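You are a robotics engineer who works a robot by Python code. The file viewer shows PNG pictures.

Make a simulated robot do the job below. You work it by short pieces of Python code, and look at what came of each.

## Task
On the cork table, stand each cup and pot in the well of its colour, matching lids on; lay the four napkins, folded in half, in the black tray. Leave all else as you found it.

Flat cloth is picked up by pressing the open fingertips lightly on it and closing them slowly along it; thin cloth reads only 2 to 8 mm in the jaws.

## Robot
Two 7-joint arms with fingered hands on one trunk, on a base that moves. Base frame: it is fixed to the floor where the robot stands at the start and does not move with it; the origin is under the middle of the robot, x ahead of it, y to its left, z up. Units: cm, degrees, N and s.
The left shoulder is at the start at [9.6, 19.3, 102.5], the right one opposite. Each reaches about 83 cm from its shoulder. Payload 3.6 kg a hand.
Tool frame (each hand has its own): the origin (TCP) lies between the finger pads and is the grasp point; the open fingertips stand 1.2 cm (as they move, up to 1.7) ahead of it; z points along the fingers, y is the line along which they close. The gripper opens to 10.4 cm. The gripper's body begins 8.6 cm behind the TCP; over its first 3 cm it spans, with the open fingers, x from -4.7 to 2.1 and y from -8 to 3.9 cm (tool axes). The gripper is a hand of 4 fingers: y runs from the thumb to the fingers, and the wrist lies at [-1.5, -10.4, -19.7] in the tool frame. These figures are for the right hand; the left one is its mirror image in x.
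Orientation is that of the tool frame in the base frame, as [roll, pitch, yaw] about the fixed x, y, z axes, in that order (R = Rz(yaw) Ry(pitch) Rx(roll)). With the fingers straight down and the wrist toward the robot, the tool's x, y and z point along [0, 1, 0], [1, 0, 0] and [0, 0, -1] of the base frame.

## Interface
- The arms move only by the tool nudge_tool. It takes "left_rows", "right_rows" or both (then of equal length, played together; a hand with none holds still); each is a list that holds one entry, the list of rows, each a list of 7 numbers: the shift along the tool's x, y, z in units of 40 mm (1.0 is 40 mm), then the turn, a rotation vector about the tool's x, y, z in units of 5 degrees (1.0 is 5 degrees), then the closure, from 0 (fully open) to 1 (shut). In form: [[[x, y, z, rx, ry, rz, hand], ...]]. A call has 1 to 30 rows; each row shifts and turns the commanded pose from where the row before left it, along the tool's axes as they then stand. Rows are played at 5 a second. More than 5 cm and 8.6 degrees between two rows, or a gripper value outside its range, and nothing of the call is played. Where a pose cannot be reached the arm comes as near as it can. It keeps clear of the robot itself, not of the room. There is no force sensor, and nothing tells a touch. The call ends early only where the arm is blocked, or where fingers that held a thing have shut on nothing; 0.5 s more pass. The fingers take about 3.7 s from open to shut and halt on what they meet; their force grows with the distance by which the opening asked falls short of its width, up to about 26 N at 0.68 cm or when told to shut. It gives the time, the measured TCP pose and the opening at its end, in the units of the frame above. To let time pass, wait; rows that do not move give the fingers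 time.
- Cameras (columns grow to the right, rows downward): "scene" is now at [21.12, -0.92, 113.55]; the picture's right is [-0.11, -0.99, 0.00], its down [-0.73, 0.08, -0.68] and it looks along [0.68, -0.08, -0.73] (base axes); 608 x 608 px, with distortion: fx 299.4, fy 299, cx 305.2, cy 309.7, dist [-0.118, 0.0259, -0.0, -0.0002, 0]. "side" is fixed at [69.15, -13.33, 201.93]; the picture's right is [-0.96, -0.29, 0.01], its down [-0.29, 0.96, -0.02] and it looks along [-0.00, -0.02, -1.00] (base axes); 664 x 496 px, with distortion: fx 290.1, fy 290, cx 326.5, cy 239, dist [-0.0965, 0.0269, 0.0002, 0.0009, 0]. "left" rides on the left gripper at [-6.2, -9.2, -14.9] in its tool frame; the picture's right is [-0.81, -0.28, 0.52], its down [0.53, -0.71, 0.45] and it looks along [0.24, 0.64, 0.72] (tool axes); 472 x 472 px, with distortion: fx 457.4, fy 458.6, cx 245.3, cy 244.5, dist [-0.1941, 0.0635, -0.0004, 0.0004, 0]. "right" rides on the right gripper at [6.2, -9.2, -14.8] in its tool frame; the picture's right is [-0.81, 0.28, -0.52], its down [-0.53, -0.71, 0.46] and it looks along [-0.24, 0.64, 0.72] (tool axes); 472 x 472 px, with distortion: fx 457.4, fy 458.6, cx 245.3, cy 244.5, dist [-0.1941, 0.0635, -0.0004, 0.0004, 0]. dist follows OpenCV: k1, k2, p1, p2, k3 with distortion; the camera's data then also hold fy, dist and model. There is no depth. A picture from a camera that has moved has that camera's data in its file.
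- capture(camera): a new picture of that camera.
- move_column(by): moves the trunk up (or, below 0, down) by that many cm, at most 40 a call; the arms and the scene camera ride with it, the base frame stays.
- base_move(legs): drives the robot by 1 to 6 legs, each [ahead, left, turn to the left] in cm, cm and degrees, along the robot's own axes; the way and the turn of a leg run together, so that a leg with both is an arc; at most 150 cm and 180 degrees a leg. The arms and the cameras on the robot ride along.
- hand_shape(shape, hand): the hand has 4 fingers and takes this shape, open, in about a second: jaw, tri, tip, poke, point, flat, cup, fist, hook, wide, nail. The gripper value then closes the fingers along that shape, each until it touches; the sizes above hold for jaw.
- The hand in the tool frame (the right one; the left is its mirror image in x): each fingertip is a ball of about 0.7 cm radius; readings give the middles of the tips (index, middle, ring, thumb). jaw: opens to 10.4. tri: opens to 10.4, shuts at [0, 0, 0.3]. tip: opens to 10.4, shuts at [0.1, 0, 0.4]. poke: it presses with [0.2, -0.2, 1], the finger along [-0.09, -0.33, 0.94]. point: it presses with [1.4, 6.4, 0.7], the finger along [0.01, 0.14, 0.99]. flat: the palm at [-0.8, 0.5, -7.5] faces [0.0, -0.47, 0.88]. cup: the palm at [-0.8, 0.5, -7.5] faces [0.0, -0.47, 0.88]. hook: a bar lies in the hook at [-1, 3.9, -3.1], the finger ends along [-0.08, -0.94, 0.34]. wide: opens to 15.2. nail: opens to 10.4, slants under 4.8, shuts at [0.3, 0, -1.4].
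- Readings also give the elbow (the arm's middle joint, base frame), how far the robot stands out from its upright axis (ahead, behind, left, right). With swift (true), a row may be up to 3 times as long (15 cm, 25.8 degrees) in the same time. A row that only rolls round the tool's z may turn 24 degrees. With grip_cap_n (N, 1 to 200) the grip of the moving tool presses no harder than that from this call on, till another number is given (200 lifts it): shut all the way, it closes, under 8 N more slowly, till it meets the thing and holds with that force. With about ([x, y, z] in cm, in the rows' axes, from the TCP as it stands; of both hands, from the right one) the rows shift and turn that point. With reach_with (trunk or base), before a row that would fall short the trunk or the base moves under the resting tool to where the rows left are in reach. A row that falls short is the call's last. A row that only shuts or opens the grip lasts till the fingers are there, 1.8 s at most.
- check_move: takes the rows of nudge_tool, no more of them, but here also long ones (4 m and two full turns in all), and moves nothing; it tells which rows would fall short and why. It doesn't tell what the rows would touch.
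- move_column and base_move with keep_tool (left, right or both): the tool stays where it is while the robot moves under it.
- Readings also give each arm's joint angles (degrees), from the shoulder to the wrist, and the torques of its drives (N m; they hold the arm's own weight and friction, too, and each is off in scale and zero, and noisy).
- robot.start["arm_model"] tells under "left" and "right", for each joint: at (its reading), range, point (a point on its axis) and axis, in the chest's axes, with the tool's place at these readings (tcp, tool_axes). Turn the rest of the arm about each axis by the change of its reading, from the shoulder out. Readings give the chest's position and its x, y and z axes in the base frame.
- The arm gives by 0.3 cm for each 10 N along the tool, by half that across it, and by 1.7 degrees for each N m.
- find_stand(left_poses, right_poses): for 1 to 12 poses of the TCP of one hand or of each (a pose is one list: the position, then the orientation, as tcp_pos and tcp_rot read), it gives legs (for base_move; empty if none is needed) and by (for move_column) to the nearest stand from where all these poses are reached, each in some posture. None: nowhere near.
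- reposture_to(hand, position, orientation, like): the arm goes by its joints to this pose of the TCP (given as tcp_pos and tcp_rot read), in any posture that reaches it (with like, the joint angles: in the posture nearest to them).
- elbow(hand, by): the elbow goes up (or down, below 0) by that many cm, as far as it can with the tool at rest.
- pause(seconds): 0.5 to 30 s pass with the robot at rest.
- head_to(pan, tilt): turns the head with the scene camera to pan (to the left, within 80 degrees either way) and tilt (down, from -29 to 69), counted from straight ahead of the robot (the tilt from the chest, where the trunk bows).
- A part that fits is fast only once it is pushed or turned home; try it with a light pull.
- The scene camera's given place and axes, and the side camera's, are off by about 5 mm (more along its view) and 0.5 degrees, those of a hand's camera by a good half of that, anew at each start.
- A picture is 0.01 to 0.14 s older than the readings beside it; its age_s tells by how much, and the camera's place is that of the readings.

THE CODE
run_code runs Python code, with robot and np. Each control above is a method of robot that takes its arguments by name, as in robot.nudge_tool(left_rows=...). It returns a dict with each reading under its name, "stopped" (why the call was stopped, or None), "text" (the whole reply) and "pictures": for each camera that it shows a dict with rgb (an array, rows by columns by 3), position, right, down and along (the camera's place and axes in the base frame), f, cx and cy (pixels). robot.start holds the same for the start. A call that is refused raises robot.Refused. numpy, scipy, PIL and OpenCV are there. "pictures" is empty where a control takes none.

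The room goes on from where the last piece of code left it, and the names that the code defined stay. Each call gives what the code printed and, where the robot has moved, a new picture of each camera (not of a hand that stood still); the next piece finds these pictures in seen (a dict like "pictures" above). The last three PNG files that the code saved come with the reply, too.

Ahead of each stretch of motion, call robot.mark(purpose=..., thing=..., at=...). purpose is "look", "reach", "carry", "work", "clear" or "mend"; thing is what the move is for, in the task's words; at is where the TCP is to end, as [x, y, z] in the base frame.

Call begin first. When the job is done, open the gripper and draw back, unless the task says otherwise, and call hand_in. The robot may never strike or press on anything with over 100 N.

Request:
begin()

```text
The code runs in /workdir/runs/start0.
t: 0.0
left_tcp_pos: [48.41, -2.81, 97.25]
left_tcp_rot: [179.9, 0.0, 90.0]
left_gripper_width: 10.37
left_shape: jaw
left_fingertips: [[-0.54, 5.85, 0.27], [1.12, 5.83, 0.45], [2.82, 5.98, 0.04], [-0.02, -5.84, 0.22]]
left_joint angles: [147.2, 20.3, -83.2, 113.2, 76.1, -96.9, 91.1]
left_joint torques: [15.04, 0.37, 6.9, -3.89, -0.7, -0.01, -0.11]
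left_elbow: [37.8, 27.4, 113.4]
right_tcp_pos: [35.95, -47.05, 102.57]
right_tcp_rot: [180.0, 0.0, 90.0]
right_gripper_width: 10.37
right_shape: jaw
right_fingertips: [[0.5, 5.81, 0.24], [-1.13, 5.91, 0.36], [-2.79, 5.82, -0.03], [-0.02, -5.85, 0.18]]
right_joint angles: [72.5, 141.4, -37.2, 111.1, -39.6, 49.6, 163.5]
right_joint torques: [1.03, 8.62, 4.96, -2.72, 0.36, -0.61, 0.04]
right_elbow: [-2.2, -40.1, 122.7]
trunk travel left (down, up): [-25.2, 28.4]
robot x, y, heading: [0.02, 0.07, -0.2]
stands out: [56.0, 29.0, 33.0, 54.0]
chest position: [7.96, -0.0, 103.65]
chest axes: [[0.8023, 0.0, -0.5969], [0.0, 1.0, 0.0], [0.5969, 0.0, 0.8023]]
head pan, tilt: [-6.4, 47.1]
at 0 s; pictures: scene, right, left, side
```

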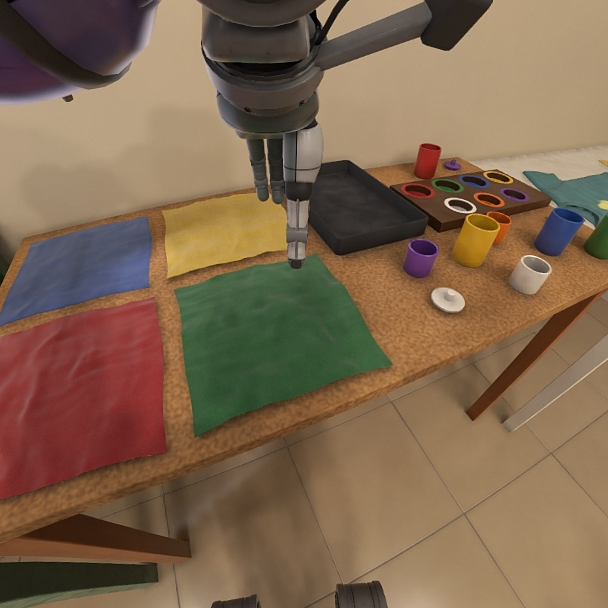

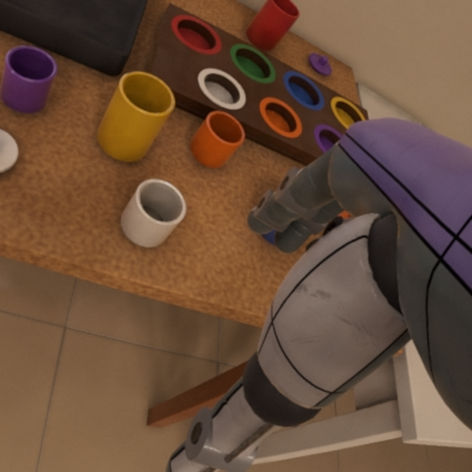

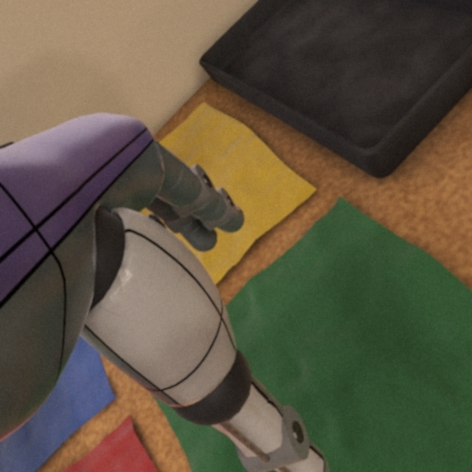

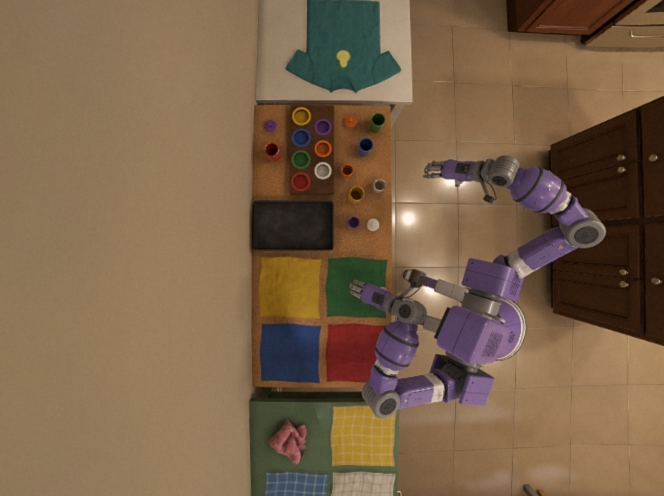

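```python
import cv2, json, os
from PIL import Image
print(robot.start.keys())
print(robot.start['arm_model'])
for k,v in robot.start['pictures'].items():
    print(k, {a:(b if a!='rgb' else b.shape) for a,b in v.items()})
print([m for m in dir(robot) if not m.startswith('_')])
def crop(pic, box, s, name):
    im = pic['rgb'] if isinstance(pic, dict) else pic
    x0,y0,x1,y1 = box
    c = cv2.resize(np.asarray(im)[y0:y1,x0:x1], None, fx=s, fy=s, interpolation=cv2.INTER_CUBIC)
    Image.fromarray(c).save(name)
P=robot.start['pictures']
crop(P['side'],(240,90,420,260),6,'a.png')
crop(P['side'],(240,240,420,410),6,'b.png')
crop(P['scene'],(380,120,608,330),5,'c.png')
```

```text
dict_keys(['stopped', 'text', 't', 'left_tcp_pos', 'left_tcp_rot', 'left_gripper_width', 'left_shape', 'left_fingertips', 'left_joint angles', 'left_joint torques', 'left_elbow', 'right_tcp_pos', 'right_tcp_rot', 'right_gripper_width', 'right_shape', 'right_fingertips', 'right_joint angles', 'right_joint torques', 'right_elbow', 'trunk travel left (down, up)', 'robot x, y, heading', 'stands out', 'chest position', 'chest axes', 'head pan, tilt', 'pictures', 'arm_model'])
{'left': {'at': [147.18, 20.34, -83.16, 113.19, 76.07, -96.92, 91.09], 'range': [[-66.0, 170.0], [-23.0, 147.0], [-147.0, 147.0], [2.0, 144.0], [-164.0, 164.0], [-115.0, 115.0], [-172.0, 172.0]], 'point': [[2.0, 12.46, 0.0], [2.0, 19.26, 0.0], [6.76, 22.51, 7.38], [18.11, 27.39, 25.62], [18.46, 18.1, 28.28], [16.11, -1.33, 28.59], [21.39, -1.33, 27.04]], 'axis': [[0.0, -1.0, 0.0], [-0.8404, 0.0, 0.542], [-0.5082, -0.3476, -0.788], [0.8568, -0.1117, -0.5034], [0.1202, 0.9926, -0.0156], [-0.2805, 0.0189, -0.9597], [-0.9598, -0.0007, 0.2805]], 'slides': [False, False, False, False, False, False, False], 'tcp': [36.27, -2.82, 19.02], 'tool_axes':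 [[-0.0007, 1.0, 0.0], [0.8017, 0.0005, 0.5977], [0.5977, 0.0005, -0.8017]]}, 'right': {'at': [72.48, 141.36, -37.24, 111.09, -39.57, 49.58, 163.51], 'range': [[-66.0, 170.0], [-23.0, 147.0], [-147.0, 147.0], [2.0, 144.0], [-164.0, 164.0], [-115.0, 115.0], [-172.0, 172.0]], 'point': [[2.0, -12.46, 0.0], [2.0, -19.26, 0.0], [-4.97, -25.11, 2.2], [-19.49, -40.12, 9.22], [-13.26, -44.31, 15.3], [2.95, -48.55, 25.44], [8.23, -48.55, 23.89]], 'axis': [[0.0, -1.0, 0.0], [-0.301, 0.0, -0.9536], [-0.7449, -0.6244, 0.2351], [-0.2918, 0.6218, 0.7267], [0.8278, -0.2165, 0.5176], [0.0803, 0.9588, 0.2725], [0.9595, -0.0003, -0.2818]], 'slides': [False, False, False, False, False, False, False], 'tcp': [23.1, -47.06, 15.84], 'tool_axes': [[0.0003, 1.0, 0.0001], [0.8025, -0.0003, 0.5967], [0.5967, -0.0001, -0.8025]]}}
scene {'position': array([ 21.12,  -0.92, 113.55]), 'right': array([-0.1119, -0.9937,  0.    ]), 'down': array([-0.7278,  0.082 , -0.6809]), 'along': array([ 0.6766, -0.0762, -0.7324]), 'f': 299.4, 'cx': 305.2, 'cy': 309.7, 'fy': 299.0, 'dist': array([-0.118 ,  0.0259, -0.    , -0.0002,  0.    ]), 'model': 'radial', 'age_s': 0.035, 'rgb': (608, 608, 3)}
right {'position': array([ 26.79, -40.81, 117.4 ]), 'right': array([ 0.275 , -0.8109,  0.5166]), 'down': array([-0.713 , -0.5324, -0.4562]), 'along': array([ 0.6449, -0.2429, -0.7246]), 'f': 457.4, 'cx': 245.3, 'cy': 244.5, 'fy': 458.6, 'dist': array([-0.1941,  0.0635, -0.0004,  0.0004,  0.    ]), 'model': 'radial', 'age_s': 0.018, 'rgb': (472, 472, 3)}
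left {'position': array([ 39.21,  -9.08, 112.01]), 'right': array([-0.2734, -0.8098, -0.5191]), 'down': array([-0.713 ,  0.5329, -0.4556]), 'along': array([ 0.6456,  0.2456, -0.7231]), 'f': 457.4, 'cx': 245.3, 'cy': 244.5, 'fy': 458.6, 'dist': array([-0.1941,  0.0635, -0.0004,  0.0004,  0.    ]), 'model': 'radial', 'age_s': 0.048, 'rgb': (472, 472, 3)}
side {'position': array([ 69.15, -13.33, 201.93]), 'right': array([-0.9559, -0.2937,  0.0085]), 'down': array([-0.2938,  0.9556, -0.0218]), 'along': array([-0.0017, -0.0234, -0.9997]), 'f': 290.1, 'cx': 326.5, 'cy': 239.0, 'fy': 290.0, 'dist': array([-0.0965,  0.0269,  0.0002,  0.0009,  0.    ]), 'model': 'radial', 'age_s': 0.105, 'rgb': (496, 664, 3)}
['Refused', 'start']
at 0 s; pictures: a.png, b.png, c.png
```

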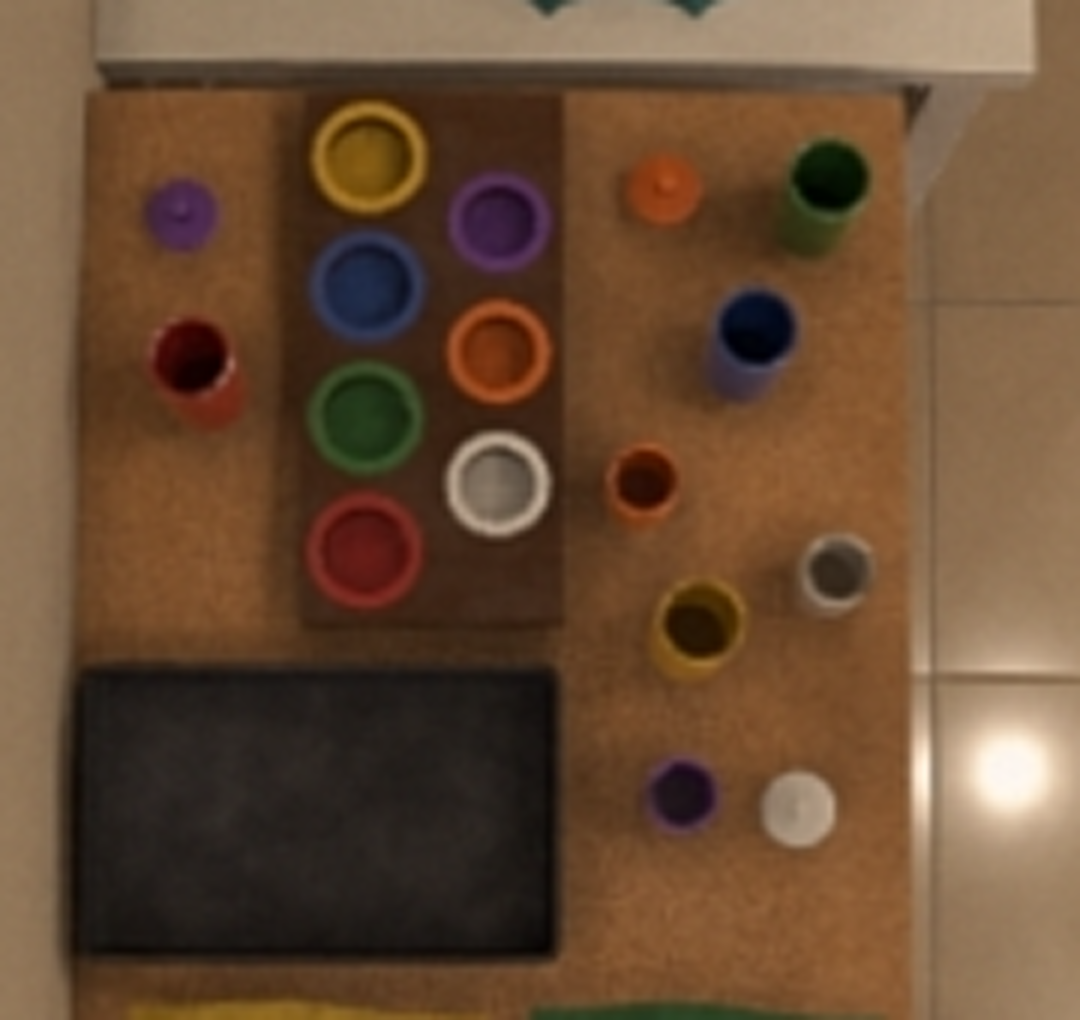

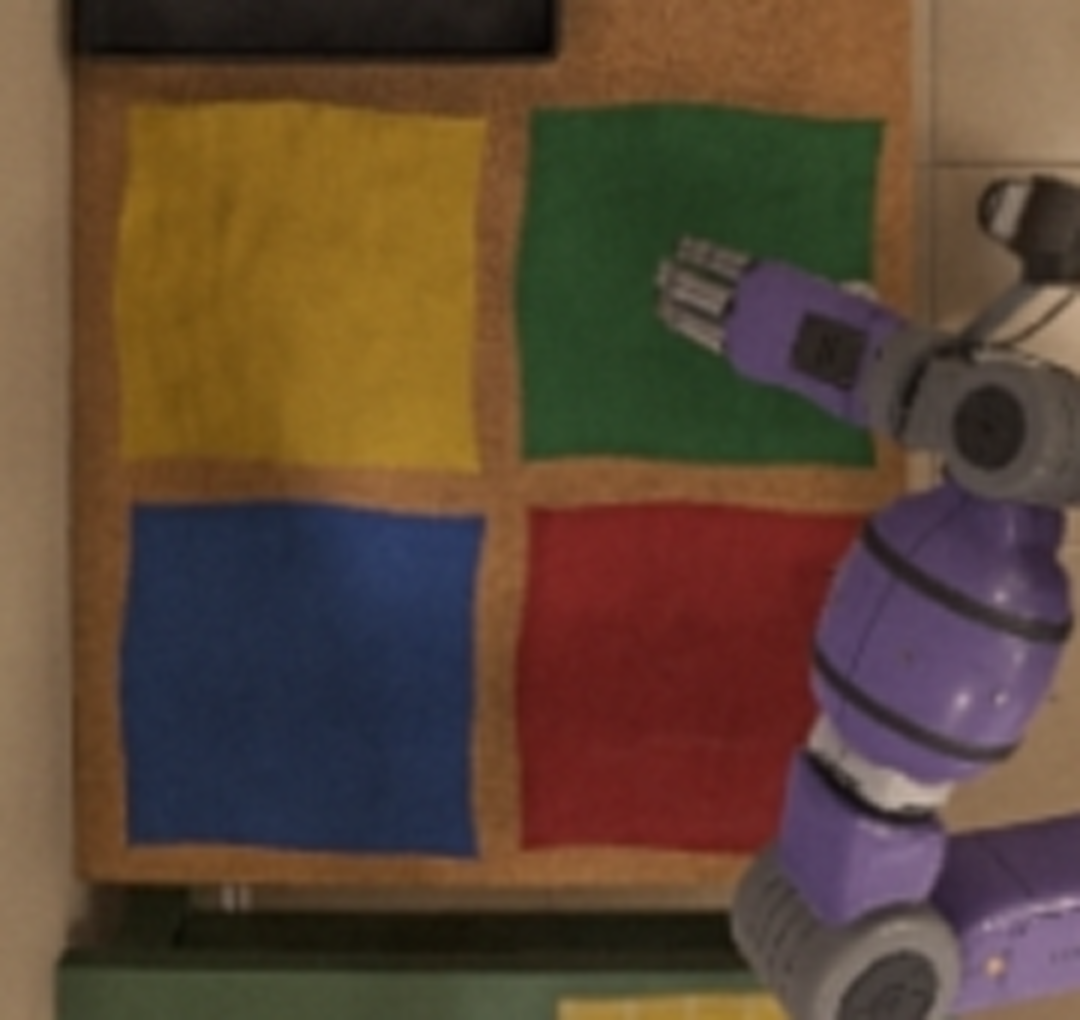

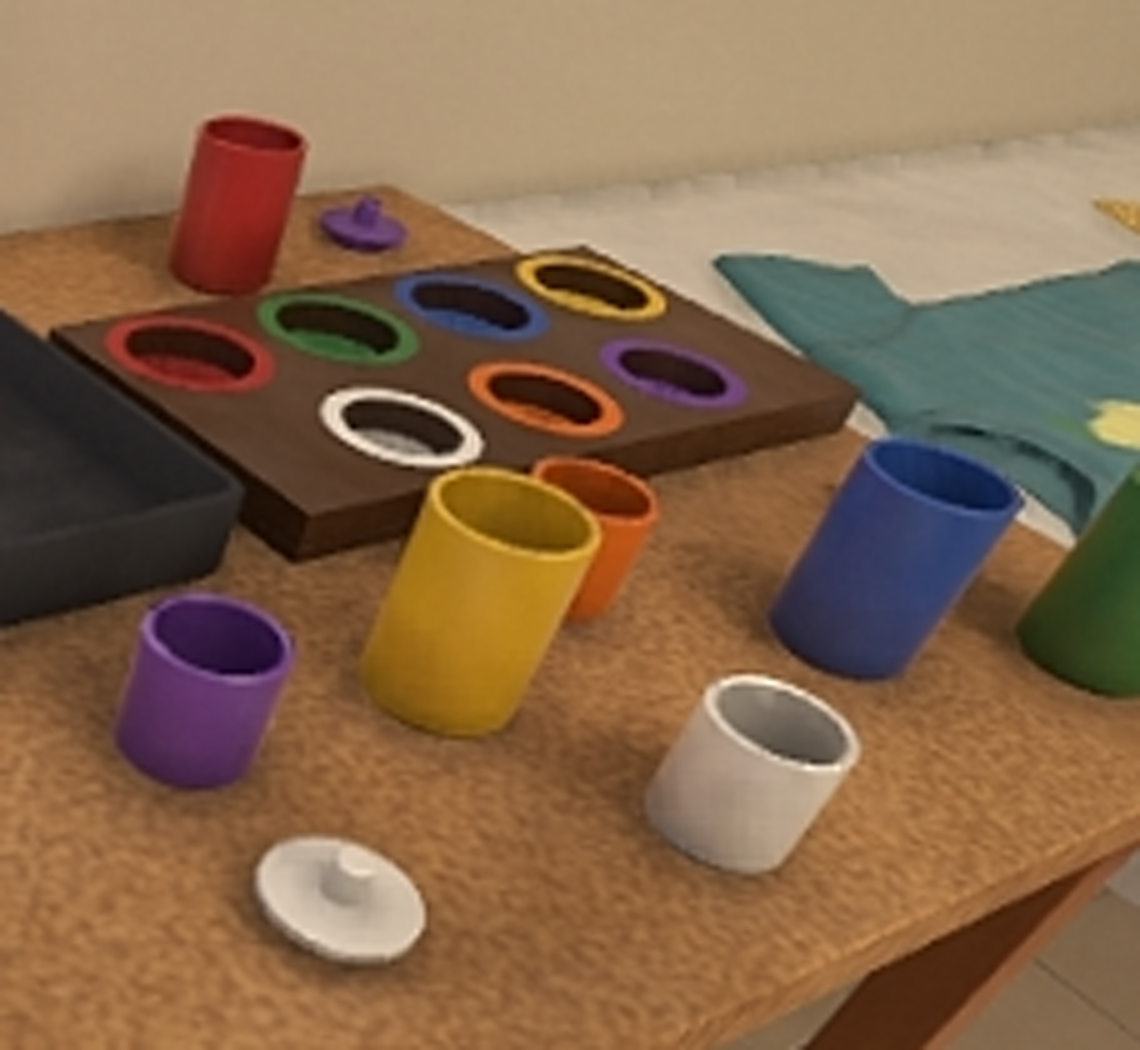

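```python
import time
from scipy.spatial.transform import Rotation as Rot
from scipy.optimize import least_squares
np.set_printoptions(precision=2, suppress=True, linewidth=160)
def K(p): return np.array([[p['f'],0,p['cx']],[0,p.get('fy',p['f']),p['cy']],[0,0,1.]])
def Rc(p):
    R=np.array([p['right'],p['down'],p['along']],float)
    U,_,Vt=np.linalg.svd(R); return U@Vt
def proj(p,X):
    X=np.atleast_2d(np.asarray(X,float))
    c=(X-p['position'])@Rc(p).T
    x=c[:,0]/c[:,2]; y=c[:,1]/c[:,2]
    k1,k2,p1,p2,k3=p['dist']
    r2=x*x+y*y; d=1+k1*r2+k2*r2**2+k3*r2**3
    xd=x*d+2*p1*x*y+p2*(r2+2*x*x); yd=y*d+p1*(r2+2*y*y)+2*p2*x*y
    return np.stack([p['f']*xd+p['cx'],p['fy']*yd+p['cy']],1)
def ray(p,uv):
    uv=np.atleast_2d(np.asarray(uv,float))
    n=cv2.undistortPointsIter(uv.reshape(-1,1,2),K(p),np.asarray(p['dist'],float),None,None,(cv2.TERM_CRITERIA_COUNT|cv2.TERM_CRITERIA_EPS,100,1e-10)).reshape(-1,2)
    d=np.c_[n,np.ones(len(n))]@Rc(p)
    return d/np.linalg.norm(d,axis=1,keepdims=True)
def onz(p,uv,z):
    d=ray(p,uv); t=(z-p['position'][2])/d[:,2]
    return p['position']+d*t[:,None]
def tri(obs):
    A=np.zeros((3,3));b=np.zeros(3)
    for p,uv in obs:
        d=ray(p,uv)[0]; M=np.eye(3)-np.outer(d,d); A+=M; b+=M@p['position']
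    X=np.linalg.solve(A,b)
    return X,[np.round(proj(p,X)[0]-uv,1) for p,uv in obs]
def cu(box,s,u,v): return (box[0]+(u+.5)/s-.5, box[1]+(v+.5)/s-.5)
A=lambda u,v: cu((240,90),6,u,v)
B=lambda u,v: cu((240,240),6,u,v)
C=lambda u,v: cu((380,120),5,u,v)
S,Sc,Rr,Ll=P['side'],P['scene'],P['right'],P['left']
print('green near right',tri([(S,B(885,122)),(Sc,(391.5,365.5))]))
print('green near left',tri([(S,B(875,467)),(Sc,(195,436))]))
print('green far left',tri([(S,B(523,460)),(Sc,(175,290))]))
print('green far right',tri([(S,B(531,108)),(Sc,(317,254)),(Ll,(342,198))]))
print('yellow near right',tri([(S,B(487,119)),(Ll,(317,189))]))
print('yellow near left',tri([(S,B(480,472)),(Sc,(168,278))]))
print('blue near right',tri([(S,B(485,517)),(Sc,(149,287))]))
for n,a,c,r in [('wred',(365,550),(190,353),(196,34)),('wgreen',(366,418),(338,329),(252,63)),('wblue',(367,286),(472,307),(303,90)),('wyel',(369,157),(591,287),None),('wwhite',(498,484),(403,428),(222,88)),('wor',(498,352),(546,400),(281,117)),('wpur',(499,221),(673,374),None),
   ('purp',(682,794),(218,640),(31,63)),('yel',(700,622),(514,512),(147,93)),('or',(644,479),(594,488),(225,127)),('white',(838,571),(781,723),(160,201)),('blue',(757,325),(942,476),None),('red',(192,356),(253,135),None)]:
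    o=[(S,A(*a)),(Sc,C(*c))]+([(Rr,r)] if r else [])
    print(n,tri(o))
```

```text
green near right (array([ 41.62, -15.22,  78.63]), [array([-0.1,  0.1]), array([0.4, 0.1])])
green near left (array([34.75,  9.47, 78.78]), [array([-0.1,  2.5]), array([ 9.1, -1.8])])
green far left (array([59.07, 15.78, 79.92]), [array([-0.1,  2.1]), array([ 5.5, -0.3])])
green far right (array([66.08, -8.49, 79.9 ]), [array([-0.4,  0.9]), array([ 1.5, -0.1]), array([ 1.6, -0.4])])
yellow near right (array([68.73, -7.04, 79.91]), [array([-0.1,  0.5]), array([ 2. , -1.3])])
yellow near left (array([61.73, 17.35, 80.44]), [array([-0.1,  2.2]), array([ 5.4, -0.3])])
blue near right (array([60.37, 20.46, 79.98]), [array([0. , 2.3]), array([ 5.9, -0.4])])
wred (array([ 86.07, -35.2 ,  82.49]), [array([0.2, 1.7]), array([-0.8, -0.9]), array([5. , 3.1])])
wgreen (array([ 88.8 , -44.18,  82.42]), [array([0.2, 1.6]), array([-1.4, -1. ]), array([4.9, 3.4])])
wblue (array([ 91.58, -53.24,  82.42]), [array([0.2, 1.6]), array([-1.9, -1.2]), array([4.8, 3.8])])
wyel (array([ 94.63, -63.17,  81.94]), [array([ 0.2, -0.2]), array([-0.4, -0. ])])
wwhite (array([ 78.64, -42.48,  82.43]), [array([0.3, 1.4]), array([-1.5, -1.4]), array([4.8, 3.9])])
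wor (array([ 81.42, -51.52,  82.36]), [array([0.3, 1.3]), array([-2. , -1.6]), array([4.3, 4.2])])
wpur (array([ 84.41, -61.45,  81.82]), [array([ 0.3, -0.2]), array([-0.7, -0.1])])
purp (array([ 60.24, -25.29,  84.7 ]), [array([0.5, 1.7]), array([-0.7, -1.8]), array([6.3, 4.5])])
yel (array([ 62.64, -36.39,  87.79]), [array([0.6, 1.3]), array([-2.1, -1.4]), array([6.1, 3.9])])
or (array([ 69.04, -45.15,  84.86]), [array([0.3, 1.5]), array([-1.9, -1.4]), array([5.7, 4.2])])
white (array([ 54.43, -43.21,  84.7 ]), [array([0.7, 1.3]), array([-3.2, -2.4]), array([6.1, 5.5])])
blue (array([ 64.96, -57.58,  87.33]), [array([ 0.5, -0.3]), array([-1.4, -0.1])])
red (array([100.71, -43.9 ,  87.77]), [array([-0.3,  0.4]), array([0.7, 0. ])])
at 0 s; pictures: none, as the robot has not moved
```

```python
def cap(cam,n=1):
    ims=[]
    for i in range(n):
        r=robot.capture(camera=cam); p=dict(r['pictures'][cam]); ims.append(np.asarray(p['rgb']).astype(np.float32))
    p['rgb']=np.clip(np.mean(ims,0)+.5,0,255).astype(np.uint8); p['cam']=cam
    p['std']=float(np.std(ims,0).mean())
    return p
V0={c:cap(c,4) for c in ['side','scene','right','left']}
for c,p in V0.items(): print(c,p['std'],p['position'],p['along'])
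crop(V0['right'],(0,0,400,270),3,'a.png')
crop(V0['scene'],(0,300,608,608),2,'b.png')
crop(V0['side'],(340,130,640,440),4,'c.png')
```

```text
side 0.9113690257072449 [ 69.15 -13.33 201.93] [-0.   -0.02 -1.  ]
scene 0.5296866297721863 [ 21.12  -0.92 113.55] [ 0.68 -0.08 -0.73]
right 3.9390170574188232 [ 26.79 -40.81 117.4 ] [ 0.64 -0.24 -0.72]
left 4.392571449279785 [ 39.21  -9.08 112.01] [ 0.65  0.25 -0.72]
at 0 s; pictures: a.png, b.png, c.png
```

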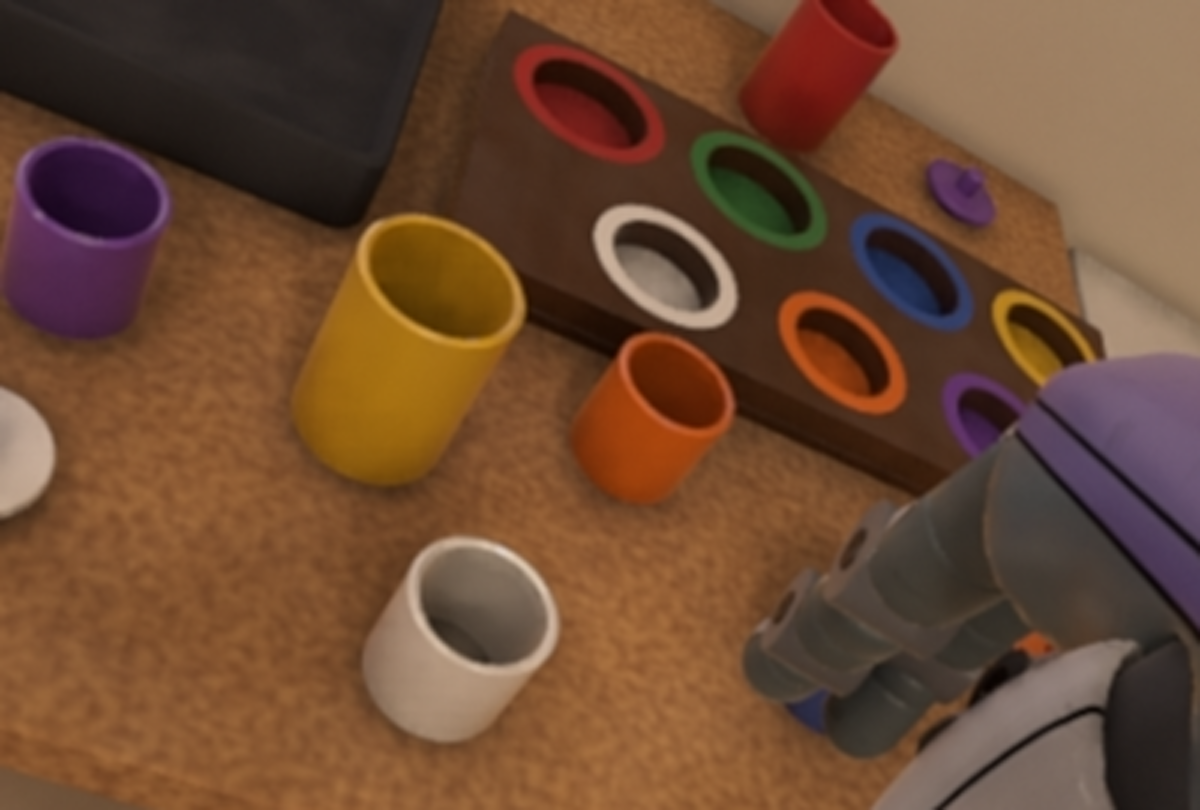

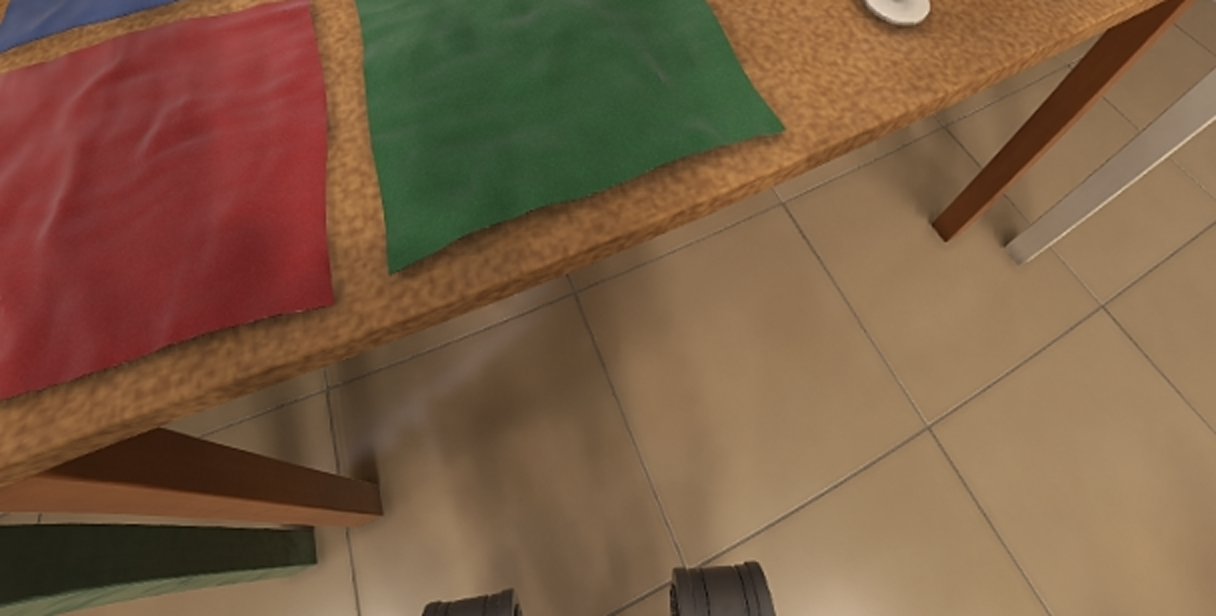

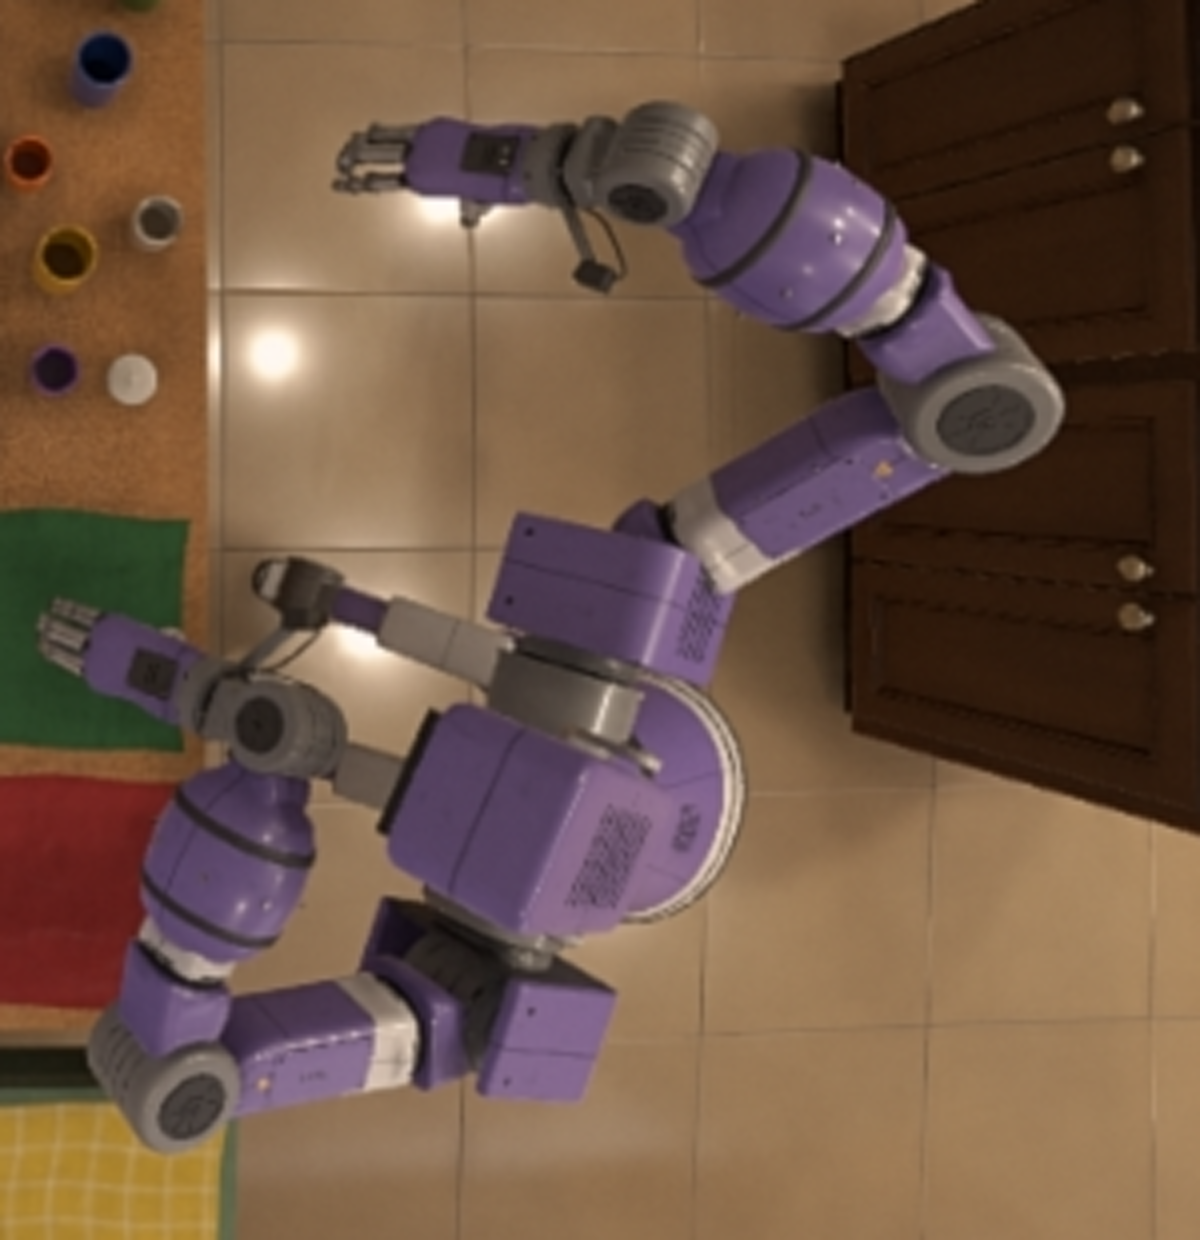

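```python
from scipy.ndimage import map_coordinates, gaussian_filter
TH=np.radians(17.08)
U=np.array([np.cos(TH),np.sin(TH),0]); Vv=np.array([-np.sin(TH),np.cos(TH),0]); Z=np.array([0,0,1.])
def uv(X): X=np.asarray(X,float); return np.stack([X@U,X@Vv,X@Z],-1)
def xy(u,v,z=0): return u*U+v*Vv+z*Z
PAR={}
PRI={}
def setp(k,v,s): PAR[k]=np.array(v,float); PRI[k]=(np.array(v,float),np.array(s,float)*np.ones(len(v)))
for c,(a,b) in dict(side=(.5,.5),scene=(.5,.5),right=(.3,.3),left=(.3,.3)).items():
    setp('cam_'+c,[0]*6,[a*.7,a*.7,a*1.2,b*.7,b*.7,b*.7])
def fix(p,par=None):
    par=PAR if par is None else par
    d=par['cam_'+p['cam']]; R=Rc(p); q=dict(p)
    pos=p['position']+d[:3]@R
    R2=Rot.from_rotvec(np.radians(d[3:])).as_matrix().T@R
    st=p.get('stand')
    if st is not None and st in par:
        b=par[st]; Rz=Rot.from_euler('z',b[2],degrees=True).as_matrix(); c0=np.array([*STAND[st][:2],0])
        pos=Rz@(pos-c0)+c0+[b[0],b[1],0]; R2=R2@Rz.T
    q['position']=pos; q['right'],q['down'],q['along']=R2
    return q
STAND={}
# step 1: point bundle with hand-picked centres
R3=lambda u,v: cu((0,0),3,u,v)
pts={'wred':[('side',A(365,550)),('scene',C(190,353)),('right',R3(589,104))],
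'wgreen':[('side',A(366,418)),('scene',C(338,329)),('right',R3(759,190))],
'wblue':[('side',A(367,286)),('scene',C(472,307)),('right',R3(911,271))],
'wyellow':[('side',A(369,157)),('scene',C(591,287))],
'wwhite':[('side',A(498,484)),('scene',C(403,428)),('right',R3(666,266))],
'worange':[('side',A(498,352)),('scene',C(546,400)),('right',R3(843,352))],
'wpurple':[('side',A(499,221)),('scene',C(673,374))],
'purple':[('side',A(682,794)),('scene',C(218,640)),('right',R3(93,191))],
'yellow':[('side',A(700,622)),('scene',C(514,512)),('right',R3(441,279))],
'orange':[('side',A(644,479)),('scene',C(594,488)),('right',R3(677,383))],
'white':[('side',A(838,571)),('scene',C(781,723)),('right',R3(483,605))],
'blue':[('side',A(757,325)),('scene',C(942,476))],
'red':[('side',A(192,356)),('scene',C(253,135))],
'n1':[('side',B(885,122)),('scene',(391.5,365.5))],
'n2':[('side',B(875,467)),('scene',(195,436))],
'n3':[('side',B(523,460)),('scene',(175,290))],
'n4':[('side',B(531,108)),('scene',(317,254)),('left',(342,198))],
'n5':[('side',B(487,119)),('left',(317,189))],
'n6':[('side',B(480,472)),('scene',(168,278))],
'n7':[('side',B(485,517)),('scene',(149,287))],
'n8':[('side',B(128,103)),('left',(204,101))],
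'n9':[('side',B(530,508)),('scene',(155,297)),('left',(131,417))],
}
def solve(fun,keys,loss='soft_l1',fs=0.5):
    sizes=[len(PAR[k]) for k in keys]; x0=np.concatenate([PAR[k] for k in keys]); idx=np.cumsum([0]+sizes)
    def un(x):
        par=dict(PAR)
        for i,k in enumerate(keys): par[k]=x[idx[i]:idx[i+1]]
        return par
    def f(x):
        par=un(x); r=fun(par)
        r=np.sign(r)*np.sqrt(fs*fs*np.log1p((r/fs)**2)) if loss=='cauchy' else r
        return np.concatenate([r]+[(par[k]-PRI[k][0])/PRI[k][1] for k in keys if k in PRI])
    s=least_squares(f,x0,method='lm'); PAR.update({k:v.copy() for k,v in un(s.x).items()})
    cov=np.linalg.pinv(s.jac.T@s.jac); sd=np.sqrt(np.diag(cov))
    return {k:sd[idx[i]:idx[i+1]] for i,k in enumerate(keys)}
for k,o in pts.items(): PAR['p_'+k]=tri([(V0[c],u) for c,u in o])[0]
def fpts(par):
    F={c:fix(V0[c],par) for c in V0}; r=[]
    for k,o in pts.items():
        for c,u in o: r+=list((proj(F[c],par['p_'+k])[0]-u)/0.6)
    w=[par['p_'+k][2] for k in pts if k[0]=='w' and k!='white']; r+=list((np.array(w)-np.mean(w))/0.05)
    w=[par['p_'+k][2] for k in pts if k[0]=='n']; r+=list((np.array(w)-np.mean(w))/0.25)
    return np.array(r)
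sd=solve(fpts,['cam_'+c for c in V0]+['p_'+k for k in pts],loss=None)
for k in sd: print(k,PAR[k],sd[k], uv(PAR[k]) if k[0]=='p' else '')
print(fpts(PAR)*.6)
```

```text
cam_side [ 0.03  0.17  0.04 -0.43  0.19 -0.17] [0.32 0.31 0.5  0.16 0.19 0.19] 
cam_scene [ 0.18 -0.2   1.2   0.22  0.06 -0.44] [0.24 0.21 0.28 0.21 0.2  0.18] 
cam_right [ 0.1   0.1  -0.01 -0.12  0.12  0.1 ] [0.18 0.18 0.29 0.18 0.17 0.17] 
cam_left [-0.14  0.11 -0.14 -0.1  -0.09  0.13] [0.17 0.17 0.28 0.18 0.19 0.18] 
p_wred [ 85.59 -34.8   82.67] [0.45 0.23 0.39] [ 71.6  -58.4   82.67]
p_wgreen [ 88.35 -43.73  82.68] [0.47 0.26 0.39] [ 71.61 -67.75  82.68]
p_wblue [ 91.08 -52.64  82.68] [0.49 0.3  0.39] [ 71.6  -77.07  82.68]
p_wyellow [ 93.84 -61.64  82.68] [0.52 0.38 0.39] [ 71.6  -86.49  82.68]
p_wwhite [ 78.21 -41.99  82.67] [0.41 0.24 0.39] [ 62.43 -63.11  82.67]
p_worange [ 80.97 -50.93  82.68] [0.43 0.28 0.39] [ 62.44 -72.46  82.68]
p_wpurple [ 83.7  -59.89  82.67] [0.47 0.36 0.39] [ 62.42 -81.83  82.67]
p_purple [ 59.95 -24.92  84.93] [0.29 0.2  0.33] [ 49.99 -41.43  84.93]
p_yellow [ 62.37 -35.95  87.98] [0.31 0.2  0.33] [ 49.06 -52.68  87.98]
p_orange [ 68.77 -44.67  85.05] [0.36 0.23 0.37] [ 52.62 -62.89  85.05]
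p_white [ 54.3  -42.77  84.97] [0.28 0.21 0.36] [ 39.35 -56.83  84.97]
p_blue [ 64.65 -56.13  87.98] [0.37 0.36 0.39] [ 45.31 -72.65  87.98]
p_red [ 99.87 -42.75  88.19] [0.55 0.31 0.42] [ 82.91 -70.19  88.19]
p_n1 [ 41.21 -14.49  80.64] [0.26 0.22 0.41] [ 35.13 -25.95  80.64]
p_n2 [34.58  9.21 80.65] [0.25 0.27 0.44] [35.76 -1.35 80.65]
p_n3 [58.46 15.66 80.62] [0.35 0.31 0.4 ] [60.48 -2.2  80.62]
p_n4 [65.34 -8.14 80.73] [0.35 0.19 0.4 ] [ 60.07 -26.97  80.73]
p_n5 [67.97 -6.62 80.66] [0.37 0.2  0.41] [ 63.02 -26.29  80.66]
p_n6 [61.27 17.32 80.84] [0.37 0.32 0.4 ] [63.65 -1.44 80.84]
p_n7 [59.77 20.28 80.57] [0.36 0.34 0.41] [63.09  1.84 80.57]
p_n8 [92.26  0.03 80.73] [0.52 0.26 0.39] [ 88.2  -27.07  80.73]
p_n9 [57.06 18.58 80.64] [0.3  0.33 0.39] [60.    1.   80.64]
[ 0.02  0.16  0.13  0.23  0.11 -0.2   0.02 -0.06 -0.01 -0.08 -0.04  0.03  0.09  0.11 -0.35 -0.07  0.11  0.21  0.02 -0.08 -0.06  0.08  0.06  0.01 -0.02 -0.04
  0.01  0.    0.12 -0.06 -0.14 -0.29 -0.06  0.16  0.12  0.01 -0.01 -0.13 -0.05  0.2   0.   -0.17 -0.01  0.1   0.09 -0.06 -0.01  0.18  0.05 -0.1  -0.17  0.07
  0.15  0.26  0.05 -0.13 -0.03 -0.18 -0.01 -0.12 -0.08  0.06 -0.2   0.1   0.09  0.03 -0.32  0.34  0.3   0.04  0.21 -0.1  -0.06 -0.04  0.05  0.63  0.15 -0.04
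  0.11  0.07  0.01 -0.07 -0.09 -0.24 -0.3  -0.18  0.16  0.06  0.17 -0.48 -0.1   0.05 -0.31 -0.    0.05  0.2   0.2   0.04 -0.02 -0.13 -0.1   0.11  0.07  0.01
  0.06 -0.38  0.11  0.23 -0.22 -0.04 -0.04 -0.    0.07  0.02 -0.01  0.   -0.04 -0.07 -0.07 -0.14  0.12 -0.03  0.41 -0.27  0.12 -0.07]
at 0 s; pictures: none, as the robot has not moved
```

```python
def circ(c,r,z,a): return np.stack([c[0]+r*np.cos(a),c[1]+r*np.sin(a),np.full(len(a),z)],1)
def edges(p,P2,N2,w=2.5,minmag=6,sig=0.6):
    if '_f' not in p or p.get('_sig')!=sig:
        p['_f']=np.stack([gaussian_filter(np.asarray(p['rgb'])[...,i].astype(float),sig) for i in range(3)]); p['_sig']=sig
    s=np.arange(-w-.5,w+.51,.125); H,W=p['_f'].shape[1:]
    Q=P2[:,None]+s[None,:,None]*N2[:,None]
    prof=np.stack([map_coordinates(p['_f'][i],[Q[...,1],Q[...,0]],order=3,mode='nearest',prefilter=True) for i in range(3)],-1)
    g=np.linalg.norm(prof[:,8:]-prof[:,:-8],axis=2); sg=s[4:-4]
    j=g.argmax(1); ok=(j>0)&(j<len(sg)-1)&(g.max(1)>minmag)&(P2[:,0]>3)&(P2[:,1]>3)&(P2[:,0]<W-4)&(P2[:,1]<H-4)
    return P2+sg[j][:,None]*N2, ok
# features: name -> function(par, campos) giving list of (pointfun(par), tangent dirs)
def feats(name,par,cp):
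    out=[]
    if name.startswith('W'):
        a=np.linspace(0,2*np.pi,40,endpoint=False); sz='wsC' if name[1:] in CUPS else 'wsP'
        T=np.stack([-np.sin(a),np.cos(a),0*a],1)
        out.append((lambda q,a=a:circ(q[name],q[sz][0],q['board'][0],a),T))
        d=np.arctan2(*(par[name][:2]-cp[:2])[::-1]); steep=(cp[2]-82)/np.linalg.norm(par[name][:2]-cp[:2])>1.5
        if not steep:
            a2=d+np.linspace(-1.2,1.2,16); T2=np.stack([-np.sin(a2),np.cos(a2),0*a2],1)
            out.append((lambda q,a=a2:circ(q[name],q[sz][1],q['board'][0],a),T2))
    elif name.startswith('C'):
        sz='sC' if name[1:] in CUPS else 'sP'
        c=par[name]; r=par[sz][0]; d=np.arctan2(*(c[:2]-cp[:2])[::-1]); D=np.linalg.norm(c[:2]-cp[:2]); h=np.arccos(min(r/D,1))
        zb=lambda q: q['table'][0] if len(q[name])<3 else q[name][2]
        a=d+np.linspace(-(np.pi-h),np.pi-h,20); T=np.stack([-np.sin(a),np.cos(a),0*a],1)
        out.append((lambda q,a=a:circ(q[name],q[sz][0],zb(q)+q[sz][1]-.05,a),T))
        a=d+np.pi+np.linspace(-h,h,16); T=np.stack([-np.sin(a),np.cos(a),0*a],1)
        out.append((lambda q,a=a:circ(q[name],q[sz][0],zb(q)+.05,a),T))
        for sgn in (-1,1):
            aa=d+np.pi+sgn*h; t=np.linspace(.15,.85,8)
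            out.append((lambda q,aa=aa,t=t:np.stack([q[name][0]+q[sz][0]*np.cos(aa)+0*t,q[name][1]+q[sz][0]*np.sin(aa)+0*t,zb(q)+t*q[sz][1]],1),np.tile(Z,(8,1))))
    return out
CUPS=['red','green','blue','yellow']; POTS=['white','orange','purple']
for n in CUPS+POTS:
    PAR['W'+n]=PAR['p_w'+n][:2].copy()
    if 'p_'+n in PAR: PAR['C'+n]=PAR['p_'+n][:2].copy()
PAR['Cgreen']=onz(fix(S|{'cam':'side'}),A(829,175),88.0)[0][:2]
PAR['board']=np.array([82.68]); PAR['table']=np.array([80.]); PAR['wsC']=np.array([4.05,3.2]); PAR['wsP']=np.array([3.7,2.8]); PAR['sC']=np.array([3.0,8.]); PAR['sP']=np.array([2.45,5.])
def overlay(p,names,box,s,fn,extra=None,E=None):
    f=fix(p); x0,y0,x1,y1=box
    c=cv2.resize(np.ascontiguousarray(np.asarray(p['rgb'])[y0:y1,x0:x1]),None,fx=s,fy=s,interpolation=cv2.INTER_CUBIC)
    def dot(P,col):
        for q in P:
            if np.all(np.abs(q)<3000): cv2.circle(c,(int(round((q[0]-x0+.5)*s-.5)),int(round((q[1]-y0+.5)*s-.5))),2,col,-1)
    for n in names:
        for fun,T in feats(n,PAR,f['position']): dot(proj(f,fun(PAR)),(0,255,255))
    if extra is not None: dot(proj(f,extra),(255,0,255))
    Image.fromarray(c).save(fn)
ALL=['W'+n for n in CUPS+POTS]+['C'+n for n in CUPS+POTS]
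overlay(V0['scene'],ALL,(380,120,608,330),5,'a.png'); overlay(V0['right'],ALL,(0,0,400,270),3,'b.png'); overlay(V0['side'],ALL,(240,90,420,260),6,'c.png')
```

```text
at 0 s; pictures: a.png, b.png, c.png
```

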